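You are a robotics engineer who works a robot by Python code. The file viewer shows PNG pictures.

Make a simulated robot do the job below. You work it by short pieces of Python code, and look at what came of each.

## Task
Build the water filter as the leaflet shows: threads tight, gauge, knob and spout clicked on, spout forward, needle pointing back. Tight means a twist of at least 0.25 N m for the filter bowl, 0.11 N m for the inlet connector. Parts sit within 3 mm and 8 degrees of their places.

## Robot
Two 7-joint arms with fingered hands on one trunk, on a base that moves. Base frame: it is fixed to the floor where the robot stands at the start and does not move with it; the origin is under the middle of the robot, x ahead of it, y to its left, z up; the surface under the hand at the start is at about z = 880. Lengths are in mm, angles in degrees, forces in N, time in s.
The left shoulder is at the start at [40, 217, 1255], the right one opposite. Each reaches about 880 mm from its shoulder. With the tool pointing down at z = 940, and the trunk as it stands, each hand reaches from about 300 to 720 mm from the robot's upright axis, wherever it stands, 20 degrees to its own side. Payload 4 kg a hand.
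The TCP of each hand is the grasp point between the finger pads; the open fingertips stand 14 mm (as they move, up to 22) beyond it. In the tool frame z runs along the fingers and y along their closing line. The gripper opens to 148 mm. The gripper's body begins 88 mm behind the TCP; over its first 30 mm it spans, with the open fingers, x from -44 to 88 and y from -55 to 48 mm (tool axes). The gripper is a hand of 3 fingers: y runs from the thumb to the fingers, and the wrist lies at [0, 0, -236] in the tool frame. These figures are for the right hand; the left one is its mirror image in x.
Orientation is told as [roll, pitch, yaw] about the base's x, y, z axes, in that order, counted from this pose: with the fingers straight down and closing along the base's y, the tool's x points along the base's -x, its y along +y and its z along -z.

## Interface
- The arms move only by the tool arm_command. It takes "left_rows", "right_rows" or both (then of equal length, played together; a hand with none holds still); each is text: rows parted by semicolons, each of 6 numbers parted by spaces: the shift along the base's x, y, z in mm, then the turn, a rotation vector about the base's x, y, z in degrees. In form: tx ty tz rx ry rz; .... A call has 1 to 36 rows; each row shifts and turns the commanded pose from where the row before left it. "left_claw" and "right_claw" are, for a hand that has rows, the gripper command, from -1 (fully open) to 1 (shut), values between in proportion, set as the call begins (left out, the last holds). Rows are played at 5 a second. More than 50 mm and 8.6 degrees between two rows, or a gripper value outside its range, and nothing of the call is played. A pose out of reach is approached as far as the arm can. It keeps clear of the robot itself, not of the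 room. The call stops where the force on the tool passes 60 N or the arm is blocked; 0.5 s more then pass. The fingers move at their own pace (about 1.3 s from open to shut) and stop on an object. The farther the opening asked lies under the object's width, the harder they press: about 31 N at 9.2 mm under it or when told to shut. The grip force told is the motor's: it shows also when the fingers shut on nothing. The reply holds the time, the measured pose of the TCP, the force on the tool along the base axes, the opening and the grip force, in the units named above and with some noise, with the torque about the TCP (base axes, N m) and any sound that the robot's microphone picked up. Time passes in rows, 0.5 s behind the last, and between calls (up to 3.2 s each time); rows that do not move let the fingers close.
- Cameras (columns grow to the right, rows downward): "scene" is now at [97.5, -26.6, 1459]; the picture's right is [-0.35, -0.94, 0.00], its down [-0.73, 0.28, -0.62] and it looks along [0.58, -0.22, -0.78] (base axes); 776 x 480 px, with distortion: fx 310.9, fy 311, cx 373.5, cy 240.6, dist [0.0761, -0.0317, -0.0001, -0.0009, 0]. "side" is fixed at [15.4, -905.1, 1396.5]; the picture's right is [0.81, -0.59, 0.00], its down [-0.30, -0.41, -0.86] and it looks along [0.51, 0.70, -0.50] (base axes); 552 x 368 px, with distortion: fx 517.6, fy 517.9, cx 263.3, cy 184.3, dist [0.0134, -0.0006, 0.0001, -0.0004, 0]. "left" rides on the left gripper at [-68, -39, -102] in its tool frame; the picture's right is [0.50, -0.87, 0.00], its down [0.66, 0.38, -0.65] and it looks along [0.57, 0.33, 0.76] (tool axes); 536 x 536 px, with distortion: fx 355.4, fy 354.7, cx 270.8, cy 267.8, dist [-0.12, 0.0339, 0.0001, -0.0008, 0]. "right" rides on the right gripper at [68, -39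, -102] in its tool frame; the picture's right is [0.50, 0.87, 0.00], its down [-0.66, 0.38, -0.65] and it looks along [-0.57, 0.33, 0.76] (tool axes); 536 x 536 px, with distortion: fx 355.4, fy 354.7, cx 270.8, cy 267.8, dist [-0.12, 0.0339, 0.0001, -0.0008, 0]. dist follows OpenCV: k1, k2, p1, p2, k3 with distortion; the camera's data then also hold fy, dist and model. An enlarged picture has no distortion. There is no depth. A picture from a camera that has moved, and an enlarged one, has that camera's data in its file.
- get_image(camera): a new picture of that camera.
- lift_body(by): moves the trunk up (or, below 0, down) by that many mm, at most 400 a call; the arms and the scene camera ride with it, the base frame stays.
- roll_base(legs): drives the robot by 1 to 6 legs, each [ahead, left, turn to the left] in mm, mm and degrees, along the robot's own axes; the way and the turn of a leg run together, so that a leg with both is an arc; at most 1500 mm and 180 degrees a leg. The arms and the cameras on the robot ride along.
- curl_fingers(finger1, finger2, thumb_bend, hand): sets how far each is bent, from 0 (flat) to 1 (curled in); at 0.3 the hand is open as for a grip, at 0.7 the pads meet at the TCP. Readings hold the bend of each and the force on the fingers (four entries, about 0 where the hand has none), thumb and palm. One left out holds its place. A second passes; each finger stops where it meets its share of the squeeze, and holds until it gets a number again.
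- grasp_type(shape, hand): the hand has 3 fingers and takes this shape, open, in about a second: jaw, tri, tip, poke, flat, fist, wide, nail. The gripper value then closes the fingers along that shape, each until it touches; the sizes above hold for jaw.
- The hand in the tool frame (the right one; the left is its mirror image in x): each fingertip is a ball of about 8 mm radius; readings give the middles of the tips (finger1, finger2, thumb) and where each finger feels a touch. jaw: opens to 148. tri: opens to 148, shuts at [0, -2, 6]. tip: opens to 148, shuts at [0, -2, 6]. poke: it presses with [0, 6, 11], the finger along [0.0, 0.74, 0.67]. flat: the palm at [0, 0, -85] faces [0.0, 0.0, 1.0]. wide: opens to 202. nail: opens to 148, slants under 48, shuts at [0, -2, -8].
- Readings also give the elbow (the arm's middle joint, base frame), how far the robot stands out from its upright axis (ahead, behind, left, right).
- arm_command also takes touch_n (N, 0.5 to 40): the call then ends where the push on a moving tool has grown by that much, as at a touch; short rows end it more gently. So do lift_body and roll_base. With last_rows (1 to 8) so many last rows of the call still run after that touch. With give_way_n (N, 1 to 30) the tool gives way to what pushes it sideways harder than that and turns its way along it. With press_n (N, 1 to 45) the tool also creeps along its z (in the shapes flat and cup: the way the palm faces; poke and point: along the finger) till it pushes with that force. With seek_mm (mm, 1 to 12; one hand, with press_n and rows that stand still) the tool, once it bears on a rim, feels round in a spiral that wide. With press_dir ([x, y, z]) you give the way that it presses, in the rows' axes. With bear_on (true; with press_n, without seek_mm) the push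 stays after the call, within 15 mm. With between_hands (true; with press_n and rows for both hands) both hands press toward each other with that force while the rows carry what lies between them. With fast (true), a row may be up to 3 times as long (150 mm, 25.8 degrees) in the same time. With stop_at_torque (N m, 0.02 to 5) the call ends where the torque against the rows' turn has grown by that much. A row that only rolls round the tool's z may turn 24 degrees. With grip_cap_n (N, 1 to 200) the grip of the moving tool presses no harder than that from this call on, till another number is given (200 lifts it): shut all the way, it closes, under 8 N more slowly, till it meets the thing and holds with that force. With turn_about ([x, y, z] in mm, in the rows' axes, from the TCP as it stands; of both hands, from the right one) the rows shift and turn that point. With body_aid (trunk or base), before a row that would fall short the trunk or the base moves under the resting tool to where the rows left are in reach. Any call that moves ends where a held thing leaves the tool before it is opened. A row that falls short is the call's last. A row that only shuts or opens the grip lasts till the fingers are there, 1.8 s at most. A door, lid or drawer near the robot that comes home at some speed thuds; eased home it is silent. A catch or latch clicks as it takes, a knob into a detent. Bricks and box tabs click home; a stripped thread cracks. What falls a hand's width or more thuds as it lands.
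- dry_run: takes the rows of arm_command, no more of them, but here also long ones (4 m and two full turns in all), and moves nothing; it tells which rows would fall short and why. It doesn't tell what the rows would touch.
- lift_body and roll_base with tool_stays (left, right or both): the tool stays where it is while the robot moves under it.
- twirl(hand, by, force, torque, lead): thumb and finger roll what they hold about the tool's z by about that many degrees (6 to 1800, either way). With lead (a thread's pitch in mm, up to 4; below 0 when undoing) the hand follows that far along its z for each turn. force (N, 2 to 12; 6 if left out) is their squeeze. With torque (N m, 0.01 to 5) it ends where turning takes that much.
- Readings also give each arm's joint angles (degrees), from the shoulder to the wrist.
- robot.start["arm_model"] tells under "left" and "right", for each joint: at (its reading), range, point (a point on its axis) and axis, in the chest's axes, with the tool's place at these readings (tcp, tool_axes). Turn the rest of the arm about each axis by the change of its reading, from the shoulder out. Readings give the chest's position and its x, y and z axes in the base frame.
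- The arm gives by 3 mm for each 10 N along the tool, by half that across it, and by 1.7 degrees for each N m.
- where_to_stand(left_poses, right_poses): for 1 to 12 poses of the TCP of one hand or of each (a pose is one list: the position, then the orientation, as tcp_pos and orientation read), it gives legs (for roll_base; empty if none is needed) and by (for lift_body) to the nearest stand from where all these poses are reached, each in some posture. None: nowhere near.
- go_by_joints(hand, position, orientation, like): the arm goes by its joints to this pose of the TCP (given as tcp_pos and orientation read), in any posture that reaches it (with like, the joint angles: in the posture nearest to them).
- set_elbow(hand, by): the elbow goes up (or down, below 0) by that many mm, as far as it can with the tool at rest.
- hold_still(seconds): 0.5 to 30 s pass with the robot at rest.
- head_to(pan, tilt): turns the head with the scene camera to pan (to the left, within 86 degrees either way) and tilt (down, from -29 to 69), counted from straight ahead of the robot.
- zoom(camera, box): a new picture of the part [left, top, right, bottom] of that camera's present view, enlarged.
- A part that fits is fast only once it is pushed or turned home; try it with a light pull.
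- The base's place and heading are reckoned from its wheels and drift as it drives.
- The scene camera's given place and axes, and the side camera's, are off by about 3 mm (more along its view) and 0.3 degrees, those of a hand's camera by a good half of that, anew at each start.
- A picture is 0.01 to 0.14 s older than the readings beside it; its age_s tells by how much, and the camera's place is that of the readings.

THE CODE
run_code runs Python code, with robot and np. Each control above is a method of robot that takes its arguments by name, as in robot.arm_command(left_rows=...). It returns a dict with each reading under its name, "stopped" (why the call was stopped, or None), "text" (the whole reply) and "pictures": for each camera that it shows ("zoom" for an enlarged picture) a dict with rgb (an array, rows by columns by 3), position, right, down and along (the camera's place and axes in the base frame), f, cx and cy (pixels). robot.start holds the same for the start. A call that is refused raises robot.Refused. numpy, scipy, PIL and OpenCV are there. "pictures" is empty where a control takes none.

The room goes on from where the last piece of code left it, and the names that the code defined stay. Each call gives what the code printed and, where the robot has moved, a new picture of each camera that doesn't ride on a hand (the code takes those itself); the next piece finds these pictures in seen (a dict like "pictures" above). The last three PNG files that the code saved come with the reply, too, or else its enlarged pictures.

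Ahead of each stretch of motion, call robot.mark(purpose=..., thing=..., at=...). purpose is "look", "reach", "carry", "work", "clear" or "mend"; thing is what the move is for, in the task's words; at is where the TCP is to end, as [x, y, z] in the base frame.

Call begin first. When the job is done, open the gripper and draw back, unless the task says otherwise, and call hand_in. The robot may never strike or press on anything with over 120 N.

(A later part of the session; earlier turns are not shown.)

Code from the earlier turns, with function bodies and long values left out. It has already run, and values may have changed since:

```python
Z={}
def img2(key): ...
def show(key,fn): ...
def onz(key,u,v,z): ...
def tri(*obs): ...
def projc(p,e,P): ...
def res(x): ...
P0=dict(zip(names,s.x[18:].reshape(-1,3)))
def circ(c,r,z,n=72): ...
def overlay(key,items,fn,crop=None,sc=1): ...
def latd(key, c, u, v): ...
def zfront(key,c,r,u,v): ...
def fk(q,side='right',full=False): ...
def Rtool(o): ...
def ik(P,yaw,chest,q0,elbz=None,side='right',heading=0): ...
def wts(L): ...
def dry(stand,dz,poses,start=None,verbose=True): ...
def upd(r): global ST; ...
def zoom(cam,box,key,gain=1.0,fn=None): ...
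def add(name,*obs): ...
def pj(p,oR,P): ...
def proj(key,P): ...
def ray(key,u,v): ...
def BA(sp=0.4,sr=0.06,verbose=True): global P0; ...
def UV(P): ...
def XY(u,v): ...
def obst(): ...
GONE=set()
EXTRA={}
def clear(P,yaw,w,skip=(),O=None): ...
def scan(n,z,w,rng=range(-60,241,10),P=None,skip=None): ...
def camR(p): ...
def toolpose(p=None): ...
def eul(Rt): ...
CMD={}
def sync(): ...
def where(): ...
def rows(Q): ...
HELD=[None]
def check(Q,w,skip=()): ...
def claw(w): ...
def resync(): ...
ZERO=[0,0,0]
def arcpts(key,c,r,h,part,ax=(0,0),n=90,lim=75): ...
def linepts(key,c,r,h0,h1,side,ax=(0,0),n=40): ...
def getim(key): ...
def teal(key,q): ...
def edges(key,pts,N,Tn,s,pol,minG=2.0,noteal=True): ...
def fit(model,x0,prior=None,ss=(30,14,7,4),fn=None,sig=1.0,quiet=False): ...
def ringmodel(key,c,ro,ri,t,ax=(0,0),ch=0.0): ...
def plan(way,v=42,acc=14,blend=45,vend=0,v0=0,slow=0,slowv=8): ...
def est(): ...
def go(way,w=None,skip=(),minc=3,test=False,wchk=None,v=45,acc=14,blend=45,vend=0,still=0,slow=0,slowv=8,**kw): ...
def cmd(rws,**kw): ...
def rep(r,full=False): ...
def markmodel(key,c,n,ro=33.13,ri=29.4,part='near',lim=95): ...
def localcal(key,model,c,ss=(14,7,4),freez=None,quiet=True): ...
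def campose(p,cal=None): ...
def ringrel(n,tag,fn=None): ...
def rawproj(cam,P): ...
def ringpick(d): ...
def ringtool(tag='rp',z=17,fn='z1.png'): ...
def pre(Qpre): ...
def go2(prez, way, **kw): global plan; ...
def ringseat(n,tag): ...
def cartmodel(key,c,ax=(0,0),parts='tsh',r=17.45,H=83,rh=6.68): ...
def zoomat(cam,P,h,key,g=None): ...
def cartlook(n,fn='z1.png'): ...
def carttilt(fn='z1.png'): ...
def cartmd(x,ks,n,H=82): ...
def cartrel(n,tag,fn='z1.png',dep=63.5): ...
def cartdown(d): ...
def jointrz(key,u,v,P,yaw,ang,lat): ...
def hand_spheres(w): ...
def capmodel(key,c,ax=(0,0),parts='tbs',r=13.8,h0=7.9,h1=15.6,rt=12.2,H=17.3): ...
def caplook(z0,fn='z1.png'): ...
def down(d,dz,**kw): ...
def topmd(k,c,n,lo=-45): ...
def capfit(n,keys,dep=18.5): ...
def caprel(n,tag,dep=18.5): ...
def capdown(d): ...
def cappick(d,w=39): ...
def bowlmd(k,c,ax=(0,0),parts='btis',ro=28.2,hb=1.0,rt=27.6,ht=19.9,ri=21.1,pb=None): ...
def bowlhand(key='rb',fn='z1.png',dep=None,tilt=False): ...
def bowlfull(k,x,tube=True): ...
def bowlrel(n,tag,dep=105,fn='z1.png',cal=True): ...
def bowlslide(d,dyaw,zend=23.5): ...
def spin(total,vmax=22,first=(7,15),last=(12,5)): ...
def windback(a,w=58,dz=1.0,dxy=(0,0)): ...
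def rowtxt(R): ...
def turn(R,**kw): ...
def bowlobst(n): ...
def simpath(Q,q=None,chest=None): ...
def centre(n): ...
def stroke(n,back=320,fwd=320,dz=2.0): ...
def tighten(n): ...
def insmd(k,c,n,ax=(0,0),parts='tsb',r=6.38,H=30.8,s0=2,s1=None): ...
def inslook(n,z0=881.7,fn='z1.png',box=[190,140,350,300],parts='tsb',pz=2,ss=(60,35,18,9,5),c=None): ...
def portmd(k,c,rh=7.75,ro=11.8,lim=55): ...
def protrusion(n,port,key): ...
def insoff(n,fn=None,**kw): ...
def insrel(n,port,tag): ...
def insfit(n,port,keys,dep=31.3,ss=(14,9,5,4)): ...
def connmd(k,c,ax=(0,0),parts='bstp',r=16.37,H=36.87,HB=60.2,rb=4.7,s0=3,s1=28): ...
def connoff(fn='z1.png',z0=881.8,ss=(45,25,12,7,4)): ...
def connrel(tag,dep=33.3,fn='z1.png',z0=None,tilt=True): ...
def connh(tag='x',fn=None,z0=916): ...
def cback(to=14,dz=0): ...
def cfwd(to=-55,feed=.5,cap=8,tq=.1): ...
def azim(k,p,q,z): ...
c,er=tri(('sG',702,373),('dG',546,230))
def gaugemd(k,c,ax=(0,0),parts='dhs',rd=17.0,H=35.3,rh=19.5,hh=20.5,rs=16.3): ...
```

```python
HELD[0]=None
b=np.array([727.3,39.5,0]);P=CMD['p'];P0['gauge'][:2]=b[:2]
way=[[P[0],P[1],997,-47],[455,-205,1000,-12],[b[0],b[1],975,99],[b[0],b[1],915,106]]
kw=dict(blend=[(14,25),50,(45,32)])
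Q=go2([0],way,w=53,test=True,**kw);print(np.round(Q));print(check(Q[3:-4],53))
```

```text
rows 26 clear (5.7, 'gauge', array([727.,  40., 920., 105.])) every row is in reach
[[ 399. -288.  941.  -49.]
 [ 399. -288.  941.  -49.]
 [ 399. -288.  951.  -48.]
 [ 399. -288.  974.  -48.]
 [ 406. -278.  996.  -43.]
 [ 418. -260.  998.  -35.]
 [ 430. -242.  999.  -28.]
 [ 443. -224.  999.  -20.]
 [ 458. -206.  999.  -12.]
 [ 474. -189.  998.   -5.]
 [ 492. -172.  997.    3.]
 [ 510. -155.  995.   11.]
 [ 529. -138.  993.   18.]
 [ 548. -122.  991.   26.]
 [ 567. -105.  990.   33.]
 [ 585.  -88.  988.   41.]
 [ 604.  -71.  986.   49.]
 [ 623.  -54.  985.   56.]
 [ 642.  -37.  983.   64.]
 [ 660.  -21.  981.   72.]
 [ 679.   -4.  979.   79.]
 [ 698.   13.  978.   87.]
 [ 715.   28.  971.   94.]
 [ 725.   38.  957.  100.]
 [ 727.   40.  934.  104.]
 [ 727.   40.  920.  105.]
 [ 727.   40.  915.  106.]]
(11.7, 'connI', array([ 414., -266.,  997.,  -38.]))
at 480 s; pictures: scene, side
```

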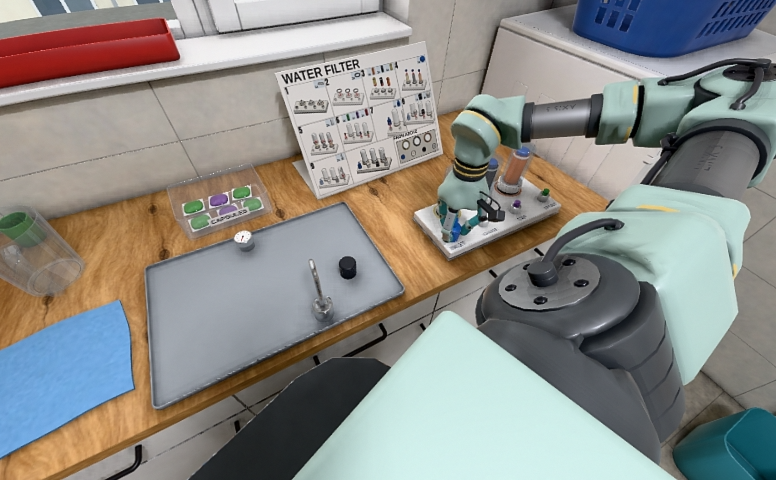

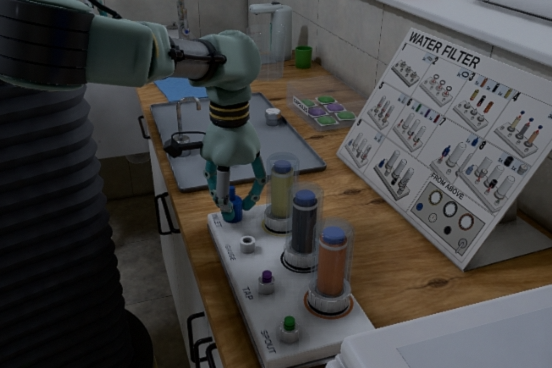

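```python
robot.mark(purpose='reach',thing='gauge',at=[b[0],b[1],915])
r=go2([0],way,w=55,**kw)
def gaugemd(k,c,ax=(0,0),parts='dhs',rd=17.08,H=34.5,rh=19.85,hh=20.3,rs=16.4):
    M=[]
    if 'd' in parts: M.append((k,arcpts(k,c,rd,H,'all',ax,n=50),-1))
    if 'h' in parts: M+=[(k,linepts(k,c,rh,hh+1,H-3,s,ax,n=14),None) for s in (1,-1)]
    if 's' in parts: M+=[(k,linepts(k,c,rs,2,hh-8,s,ax,n=14),None) for s in (1,-1)]
    if 'b' in parts: M.append((k,arcpts(k,c,rs-.2,.6,'near',ax,n=40,lim=60),None))
    return M
def needle(key,c):
    """heading of the red needle on the dial whose centre is c"""
    im=img2(key).astype(float);q=proj(key,np.array([c]))[0];e=proj(key,np.array([c])+[[16,0,0],[0,16,0]]);R=np.linalg.norm(e-q,axis=1).max()
    red=(im[...,0]>1.8*im[...,1]+10)&(im[...,0]>1.8*im[...,2]+10);v,u=np.nonzero(red);k=np.hypot(u-q[0],v-q[1])<R
    X=np.array([onz(key,a,b_,c[2])[:2] for a,b_ in list(zip(u[k],v[k]))[::3]]);X=X[np.linalg.norm(X-c[:2],axis=1)<14]
    mu=X.mean(0);w_,V=np.linalg.eigh(np.cov((X-mu).T));a=V[:,1]*np.sign(V[:,1]@(mu-c[:2]));return round(float(np.degrees(np.arctan2(a[1],a[0]))),1)
def gaugeoff(fn='z1.png',z0=881.8,ss=(45,25,12,7,4),pz=2):
    zoom('right',[150,120,390,360],'rg',1.0);P,Rt=toolpose();dep=CMD['p'][2]-z0
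    x=fit(lambda x:gaugemd('rg',x[:3],parts='d'),P+Rt@[-1,.7,dep],prior=[1e3,1e3,pz],ss=ss,fn=fn)
    t=Rt.T@(x-P);e=Rt@(t-[-.9,.7,0]);nd=needle('rg',x+[0,0,34.5]);print('tool',t,'move',e,'needle',nd,'needle-yaw',round(nd-eul(Rt)[2],1));return e
e=gaugeoff()
```

```text
rows 26 clear (6.7, 'gauge', array([727.,  40., 920., 105.])) every row is in reach
stop: None | clock=487.1 tcp_pos=[728.0, 39.6, 915.3] force=[0.7, 0.3, -0.2] torque=[0.02, -0.05, 0.0] gripper_width=57.4 grip_force=0.0 joint angles=[78.0, 27.0, -81.6, 69.1, -135.4, 106.9, -8.0] finger forces=[0.0, 0.1, 0.0, 0.1, 0.0, 0.1]
   est [727.35  39.36 915.2 ] aim [727.3  39.5 915.  106. ] [ -0.67  -0.03 105.95]
fit [726.3   40.11 883.72] n [97] med 0.23
tool [-1.2   0.49 31.57] move [  0.47   0.46 -31.56] needle 135.8 needle-yaw 29.9
at 487 s; pictures: scene, side, z1.png
```

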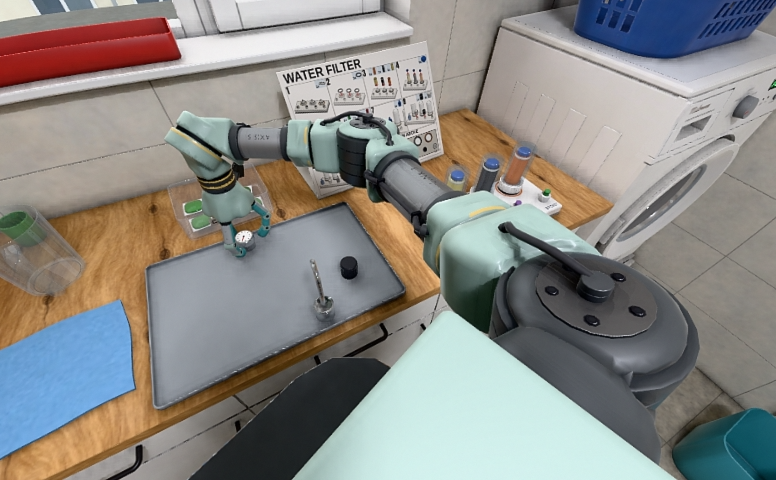

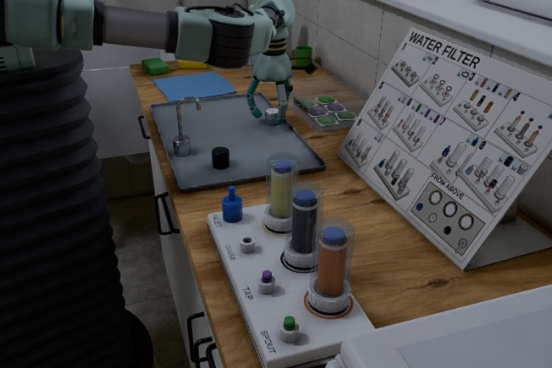

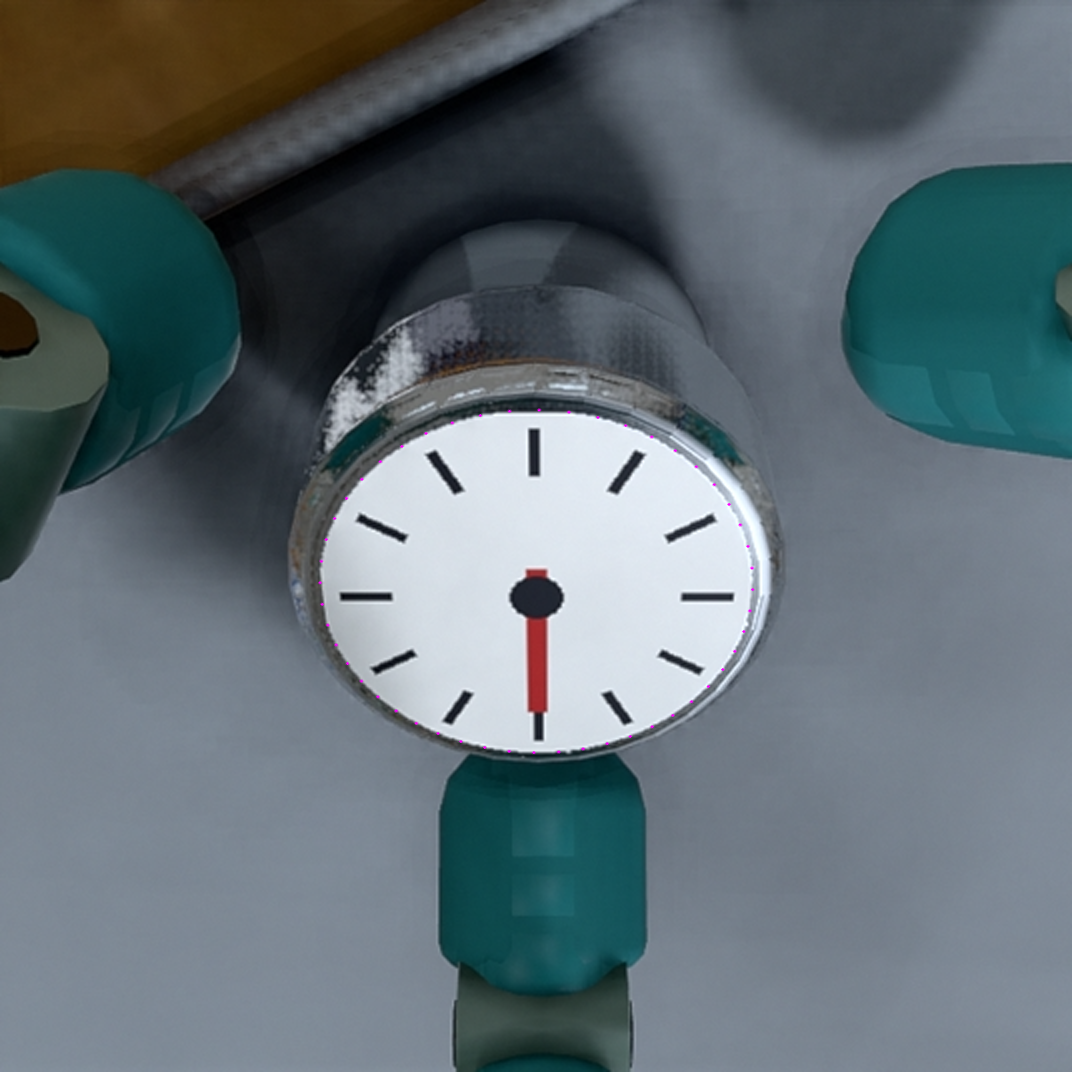

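```python
r=cmd([[.3,.4,.3]]+[ZERO]*5,right_claw=1,grip_cap_n=14)
e=gaugeoff(ss=(25,12,7,4))
GONE.add('gauge');HELD[0]=(20,33)
P=CMD['p'];m=P0['gaugeP']
way=[[P[0],P[1],968,102],[400,-215,1022,-25],[338,-340,1010,-47],[m[0]-2,m[1],985,-48],[m[0],m[1],966.5,-48]]
kw=dict(blend=[(30,50),70,(50,20),(15,10)],skip=('gaugeP',))
Q=go2([2,5],way,test=True,**kw);print(np.round(Q));print(check(Q[5:],36,('gaugeP',)))
```

```text
stop: None | clock=489.6 tcp_pos=[728.7, 39.2, 914.6] force=[0.3, 0.7, -0.3] torque=[-0.01, 0.01, -0.02] gripper_width=38.3 grip_force=14.1 joint angles=[78.2, 27.0, -81.6, 69.0, -135.3, 107.0, -8.2] finger forces=[11.4, 11.8, 0.1, 0.0, 11.3, 0.1]
   extra: {'right_mean force': [-0.32, 0.13, -0.1], 'right_touch': [[17.2, 9.8, 4.7], [-16.9, 8.9, 4.7], [-0.2, -22.0, 5.3]]}
   at [728.14  38.89 914.39] [ -0.72  -0.06 106.  ]
fit [728.37  39.11 881.75] n [91] med 0.32
tool [-0.26 -0.5  32.45] move [  1.71  -0.14 -32.44] needle 135.9 needle-yaw 29.9
rows 27 clear (7.0, 'held-rim', array([728.,  39., 915., 106.])) every row is in reach
[[ 728.   39.  914.  106.]
 [ 728.   39.  916.  106.]
 [ 728.   39.  921.  106.]
 [ 728.   39.  935.  105.]
 [ 723.   35.  957.  101.]
 [ 706.   22.  970.   94.]
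 [ 687.    7.  975.   86.]
 [ 667.   -8.  978.   78.]
 [ 647.  -24.  981.   71.]
 [ 627.  -39.  985.   63.]
 [ 607.  -55.  988.   55.]
 [ 587.  -70.  991.   47.]
 [ 567.  -86.  995.   40.]
 [ 547. -101.  998.   32.]
 [ 527. -117. 1001.   24.]
 [ 507. -132. 1004.   16.]
 [ 487. -148. 1008.    9.]
 [ 467. -163. 1011.    1.]
 [ 447. -179. 1014.   -7.]
 [ 427. -197. 1017.  -15.]
 [ 406. -219. 1018.  -22.]
 [ 386. -248. 1018.  -30.]
 [ 365. -286. 1015.  -37.]
 [ 348. -326. 1010.  -44.]
 [ 352. -356.  998.  -47.]
 [ 366. -371.  985.  -48.]
 [ 370. -373.  971.  -48.]
 [ 370. -373.  967.  -48.]]
(13.0, 'held-connI', array([ 372., -273., 1016.,  -35.]))
at 490 s; pictures: scene, side, z1.png
```

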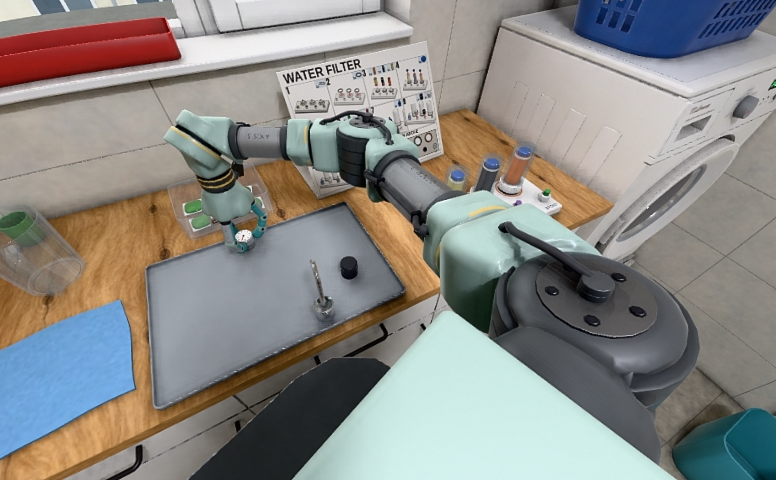

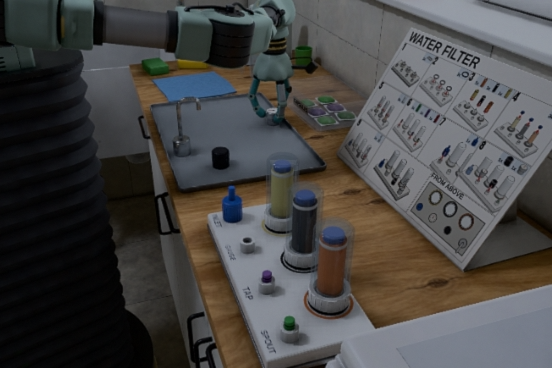

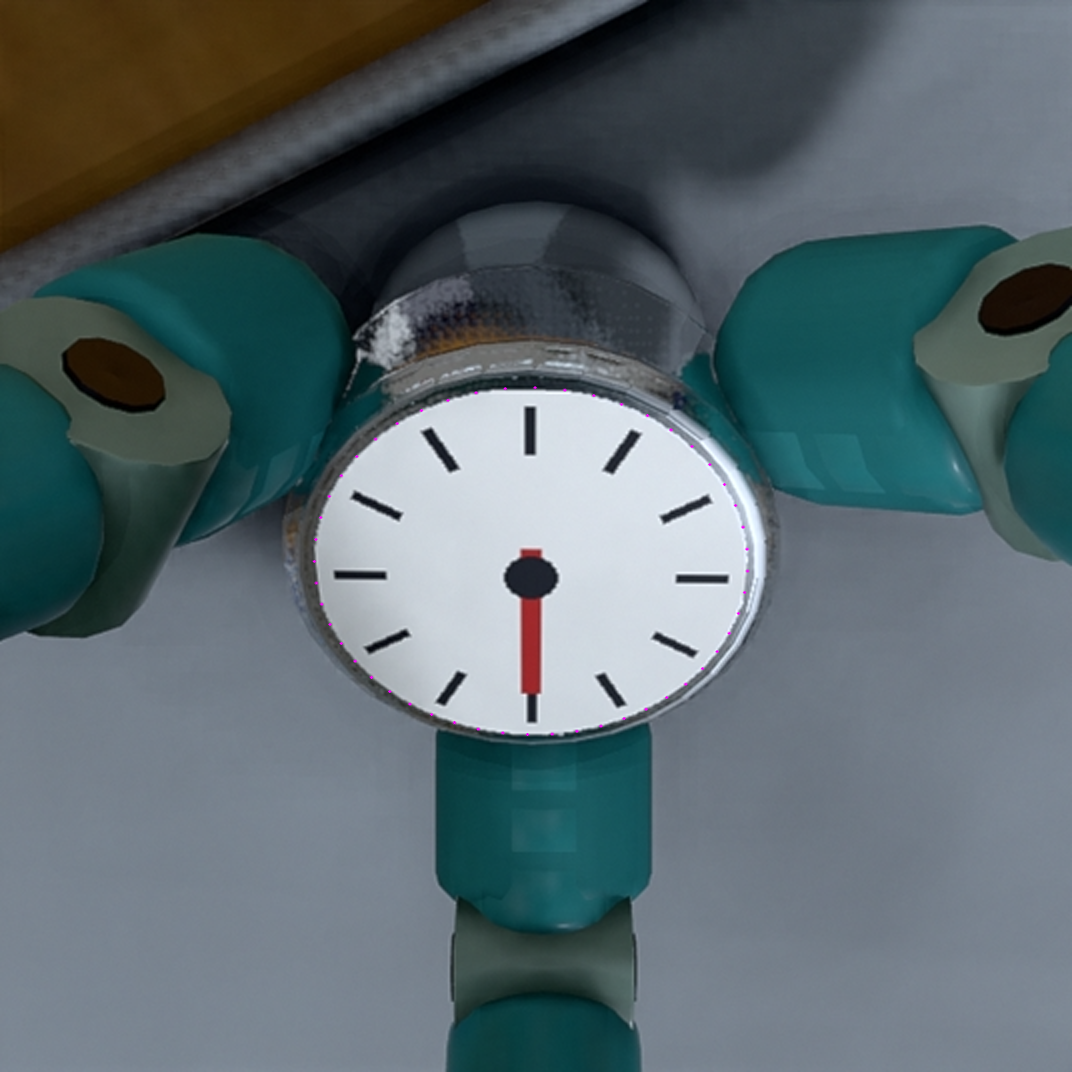

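```python
robot.mark(purpose='carry',thing='gauge',at=[m[0],m[1],943])
r=go2([2,5],way,**kw)
zoom('right',[150,90,390,330],'r90',1.0,'z1.png');zoomat('side',m+[0,0,12],40,'d90');show('d90','z2.png');zoomat('scene',m+[0,0,12],40,'s90');show('s90','z3.png')
```

```text
rows 27 clear (7.0, 'held-rim', array([728.,  39., 915., 106.])) every row is in reach
stop: None | clock=496.2 tcp_pos=[371.5, -372.3, 969.2] force=[0.9, -0.5, -1.3] torque=[-0.02, -0.02, -0.03] gripper_width=37.8 grip_force=13.8 joint angles=[54.0, 107.0, -71.0, 106.6, -109.9, 86.2, 113.9] finger forces=[10.9, 11.4, 0.1, 0.0, 11.4, 0.0]
   extra: {'right_touch': [[16.3, 9.8, 5.2], [-17.6, 8.4, 5.1], [-0.6, -21.1, 5.2]]}
   est [ 370.83 -372.35  968.11] aim [ 370.45 -373.4   966.5   -48.  ] [ -0.4    0.18 -47.82]
at 496 s; pictures: scene, side, z1.png, z2.png, z3.png
```

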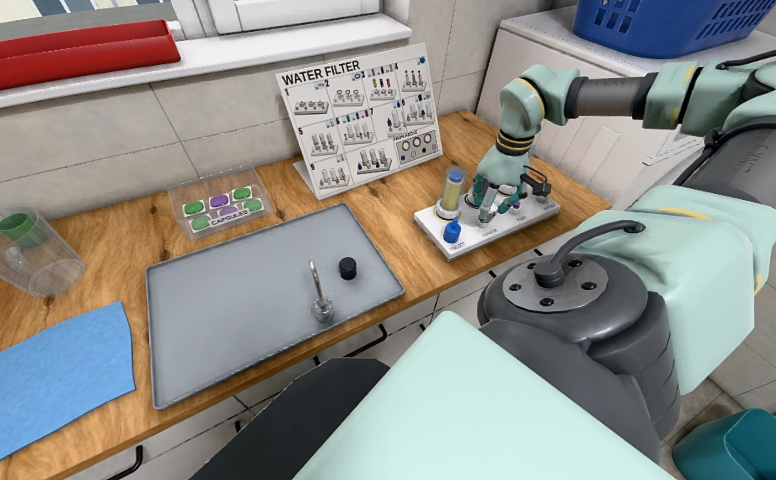

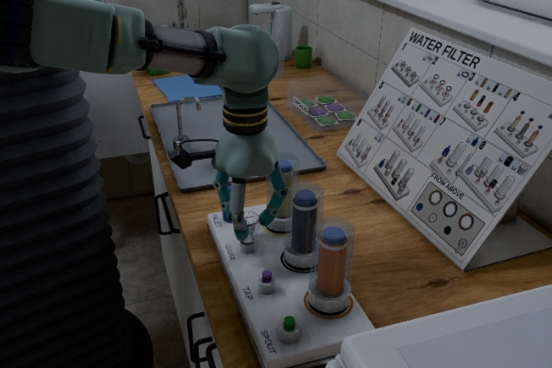

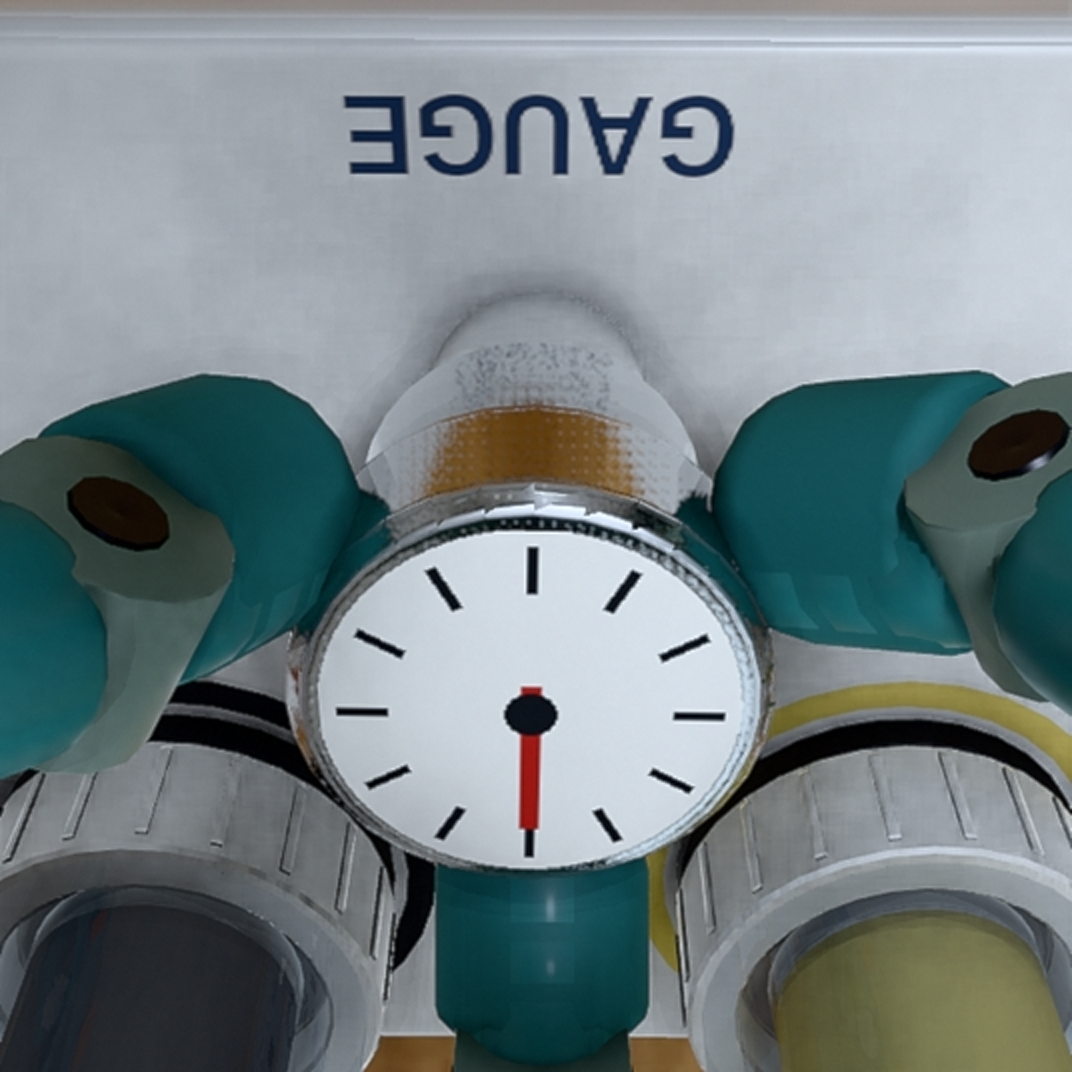

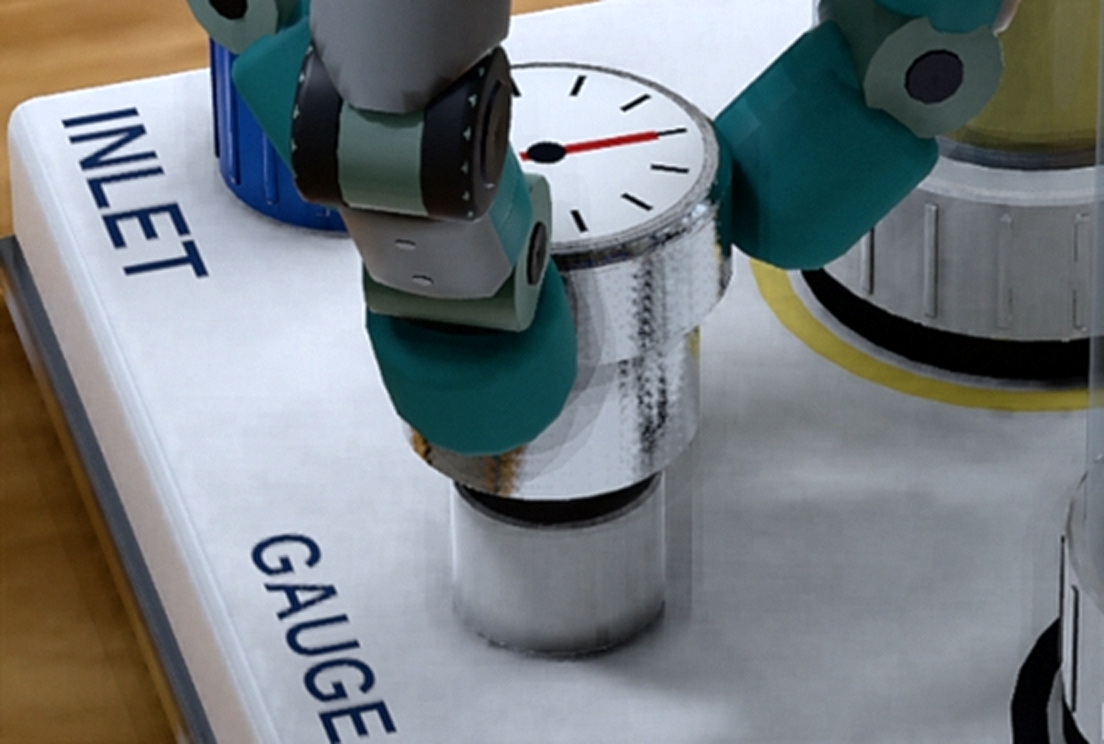

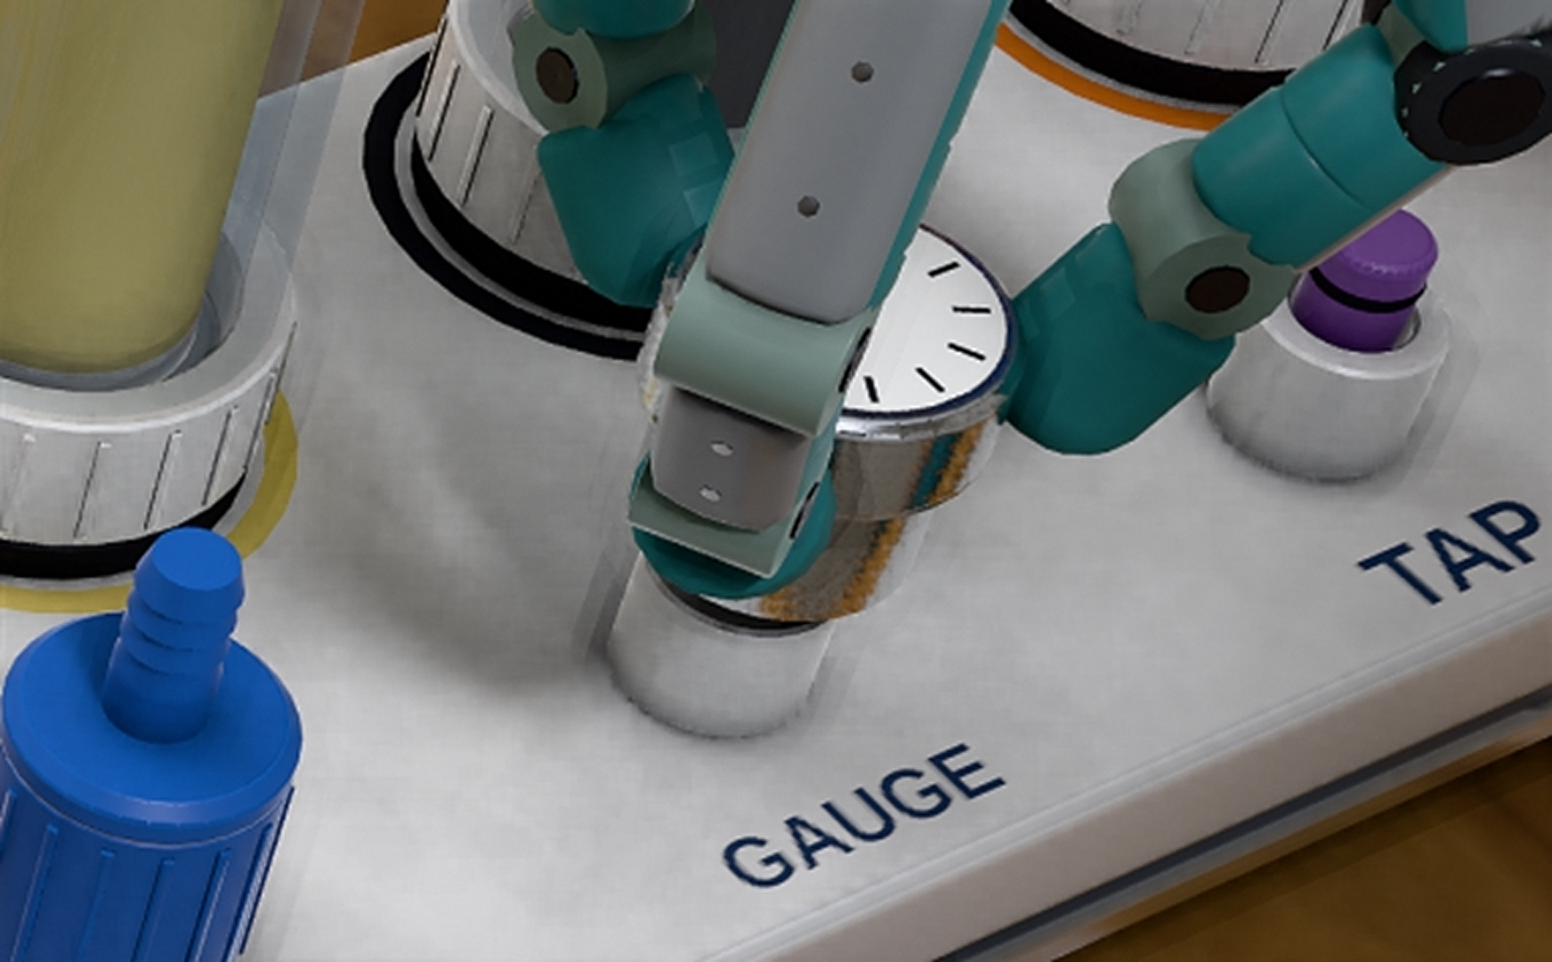

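```python
def portout(k,c):
    return [(k,arcpts(k,c,11.7,-17.7,'near',n=40,lim=65),None)]+[(k,linepts(k,c,11.6,-15,-3,s,n=16),None) for s in (1,-1)]
def twomarks(k,c,m,a,b):
    dl=np.array(c)-m
    return markmodel(k,P0['m'+a]+dl,'pin'+a,lim=38)+markmodel(k,P0['m'+b]+dl,'pin'+b,lim=38)
for k in ['r90','d90','s90']: Z[k].pop('loc',None)
print(localcal('r90',lambda k,c:twomarks(k,c,m,'Y','K'),m,ss=(25,14,7,4),freez=False,quiet=False))
print(localcal('d90',portout,m,ss=(14,7,4),quiet=False),localcal('s90',portout,m,ss=(20,10,5),quiet=False))
c,er=tri(('r90',531,714),('d90',546,152));print(c-[0,0,34.5]-m,er)
def gm(x): return gaugemd('r90',x,parts='d')+[('d90',arcpts('d90',x,17.08,34.5,(10,185),n=50),-1),('s90',arcpts('s90',x,17.08,34.5,(20,130),n=40),-1)]
x=fit(gm,c-[0,0,34.5],ss=(10,6,4));d=x-m;print('offset',d,'needle',needle('r90',x+[0,0,34.5]),needle('d90',x+[0,0,34.5]))
overlay('r90',[g[0][::2] for kk,g,_ in gm(x)+twomarks('r90',m,m,'Y','K')+portout('r90',m)[:1] if kk=='r90'],'z1.png')
overlay('d90',[g[0][::2] for kk,g,_ in gm(x)+portout('d90',m)+gaugemd('d90',x,parts='b') if kk=='d90'],'z2.png')
```

```text
fit [ 372.11 -372.3 ] n [66, 72, 32, 44] med 0.42
[1.65 1.1  0.  ]
fit [ 369.91 -374.82] n [37, 15, 11] med 0.65
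fit [ 369.46 -371.32] n [37, 15, 15] med 0.92
[-0.54 -1.42  0.  ] [-0.99  2.08  0.  ]
[-1.2  -0.06  7.3 ] [0.33, 0.33]
fit [ 369.42 -373.17  935.65] n [55, 50, 40] med 1.58
offset [-1.03  0.23  7.13] needle -18.8 -19.7
at 496 s; pictures: z1.png, z2.png
```

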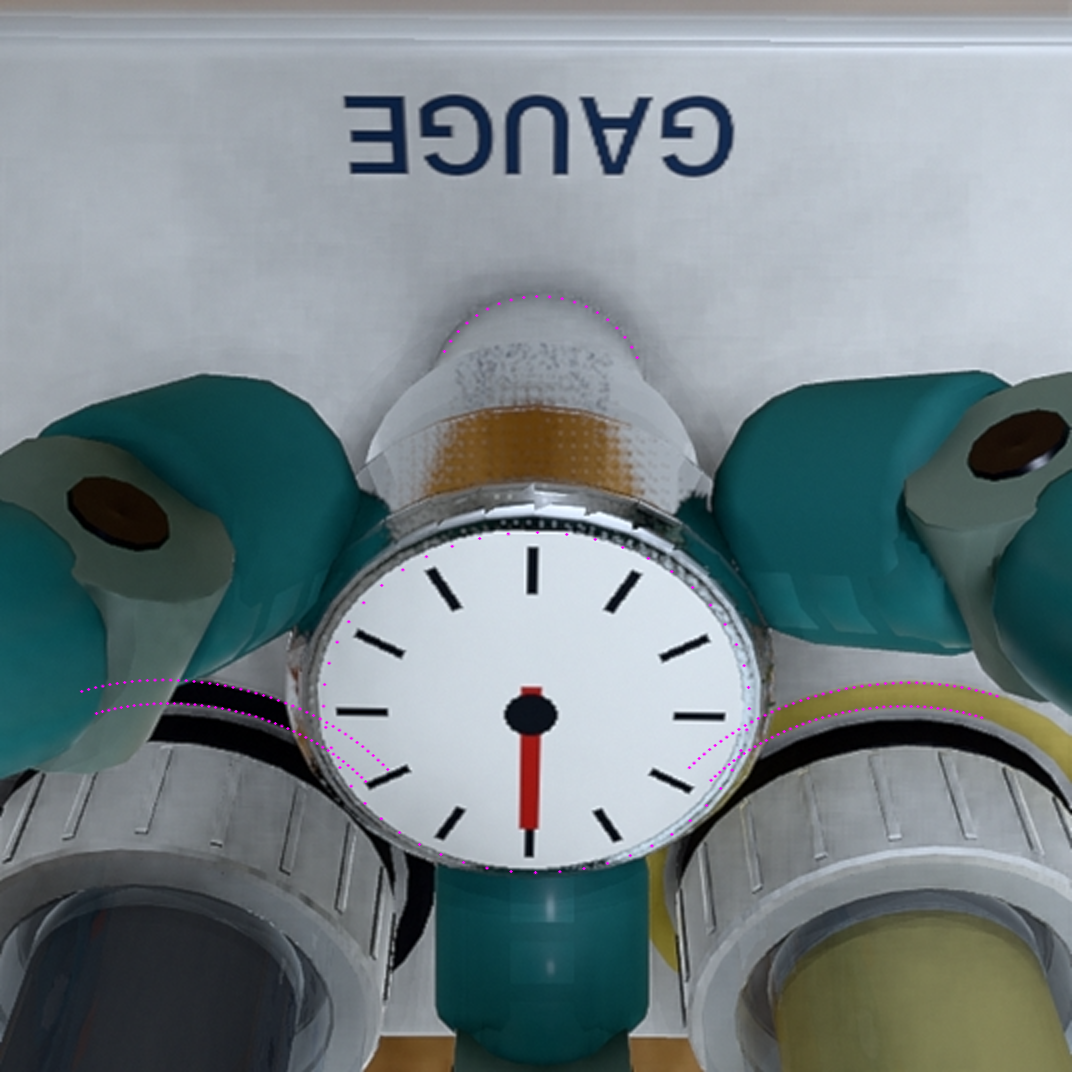

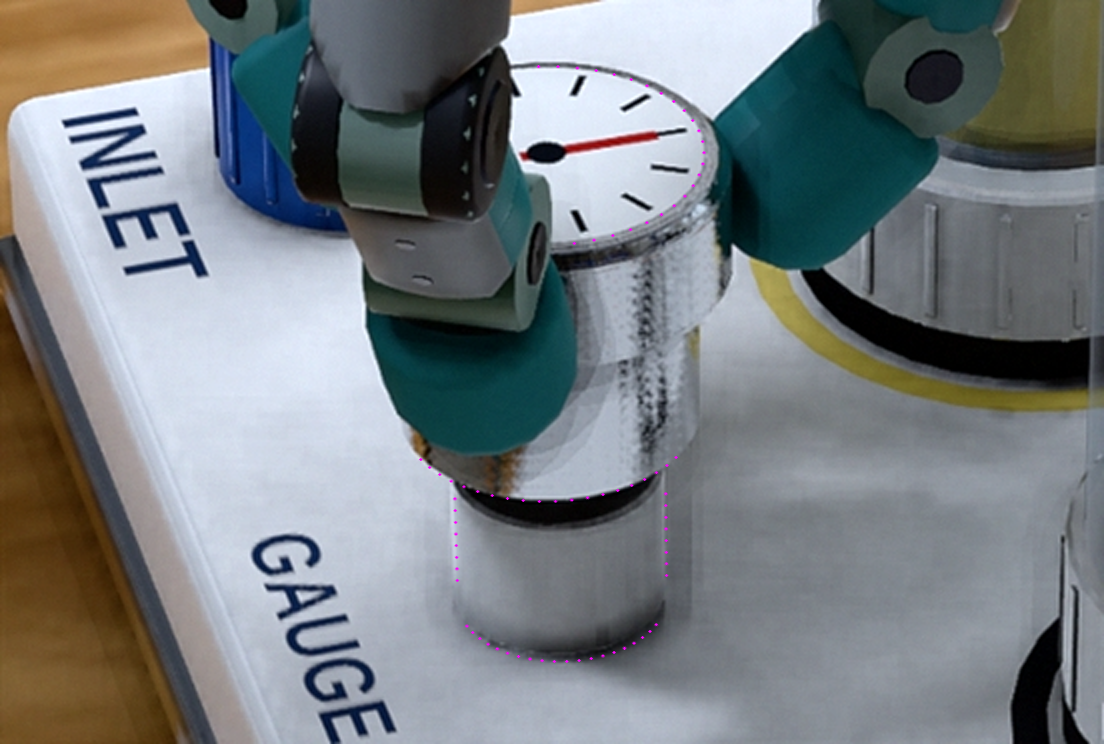

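```python
z0=CMD['p'][2]
r=cmd([[.6,0,-1.5],[.3,0,-2.5]]+[[0,0,-1.8]]*3+[[0,0,-2.6]]*3+[[0,0,-1.6]]*6,touch_n=5)
print('went down',z0-CMD['p'][2],[l for l in r['text'].split('\n') if 'ound' in l or 'click' in l or 'heard' in l])
def gaugeh(tag,fn='z1.png'):
    m=P0['gaugeP'];key='d'+tag;zoomat('side',m+[0,0,12],40,key);Z[key]['shot']='L'+key;Z[key]['loc']=-np.array([-.3,-.9,0])
    o,_=campose(Z[key]);l=np.array([-(m[1]-o[1]),m[0]-o[0],0]);l/=np.linalg.norm(l)
    x=fit(lambda x:[(key,arcpts(key,np.r_[m[:2],x[0]]+l*x[1],17.08,34.5,(10,185),n=50),-1)],[CMD['p'][2]-32.5,0],ss=(25,12,6,4),fn=fn,quiet=True)
    print('   over plate %.2f lateral %.2f'%(x[0]-910.8,x[1]),'needle',needle(key,np.r_[m[:2],x[0]+34.5]+l*x[1]));return x[0]-910.8
h=gaugeh('91')
```

```text
stop: stopped in row 14 (right hand): the force on the tool changed by as much as was asked; the commanded pose now lies on the row's line, as far along as the tool got | clock=499.7 tcp_pos=[371.8, -371.6, 944.5] force=[0.8, 2.4, 0.1] torque=[-0.02, -0.04, 0.03] gripper_width=37.9 grip_force=14.0 joint angles=[53.5, 105.6, -74.6, 105.9, -109.5, 81.2, 116.0] finger forces=[12.1, 13.0, 0.1, 0.0, 11.1, 0.0]
   extra: {'right_touch': [[16.0, 9.9, 4.8], [-17.3, 8.9, 5.4], [-0.3, -20.4, 4.7]], 'heard': 'snap', 'stopped in row 14 (right hand)': "the force on the tool changed by as much as was asked; the commanded pose now lies on the row's line, as far along as the tool got"}
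   at [ 371.04 -372.42  944.09] [ -0.43   0.11 -47.87]
went down 24.014241021794987 ['heard: snap']
   over plate -0.03 lateral 0.39 needle -18.8
at 500 s; pictures: scene, side, z1.png
```

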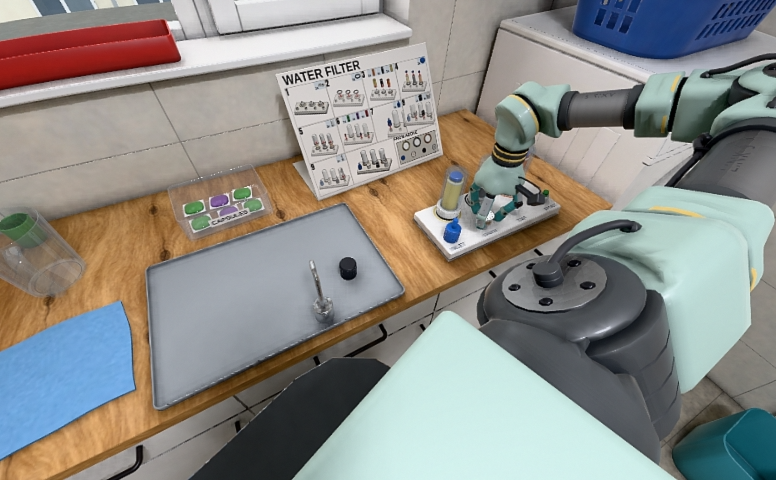

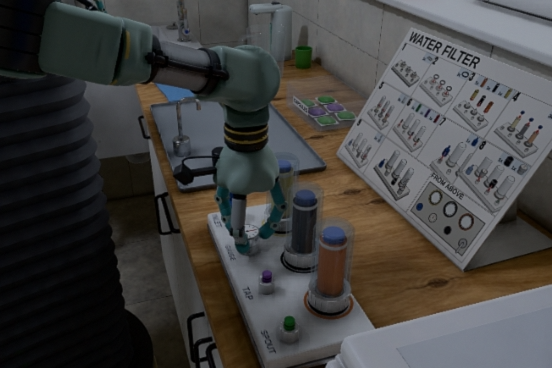

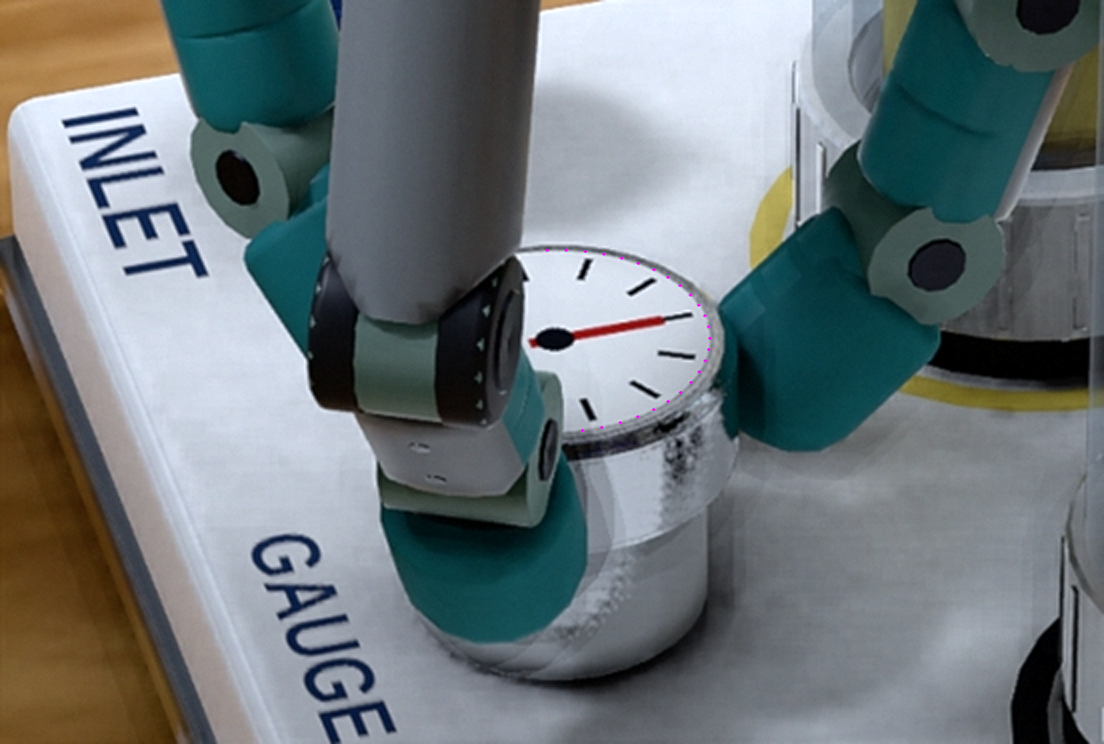

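```python
robot.mark(purpose='work',thing='gauge',at=[m[0],m[1],945])
r=cmd([[0,0,.7]]*6,touch_n=2.5)
h=gaugeh('92')
x=fit(lambda x:[('sK',arcpts('sK',[x[0],x[1],881.8],x[2]-.2,.6,'near',n=50,lim=70),1)]+[('sK',linepts('sK',[x[0],x[1],881.8],x[2],1.5,8,s,n=14),1) for s in (1,-1)]+[('sK',arcpts('sK',[x[0],x[1],881.8],x[2]-1.2,x[3]-.6,'far',n=50,lim=55),1)],[507.5,-73,18,37],ss=(30,14,7,4),fn='z2.png')
```

```text
stop: stopped in row 4 (right hand): the force on the tool changed by as much as was asked; the commanded pose now lies on the row's line, as far along as the tool got | clock=501.0 tcp_pos=[371.7, -371.7, 944.6] force=[0.5, 2.5, 1.0] torque=[0.01, -0.01, -0.02] gripper_width=37.9 grip_force=14.2 joint angles=[53.4, 105.7, -74.7, 105.9, -109.5, 81.0, 116.1] finger forces=[12.0, 13.1, 0.0, 0.0, 10.9, 0.1]
   extra: {'right_touch': [[16.2, 10.2, 4.5], [-16.7, 9.4, 4.8], [-0.7, -19.6, 4.6]], 'stopped in row 4 (right hand)': "the force on the tool changed by as much as was asked; the commanded pose now lies on the row's line, as far along as the tool got"}
   at [ 370.98 -372.51  944.18] [ -0.42   0.04 -47.88]
   over plate -0.04 lateral 0.39 needle -18.6
fit [506.97 -71.73  17.12  39.26] n [39, 14, 13, 50] med 1.27
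at 501 s; pictures: scene, side, z1.png, z2.png
```

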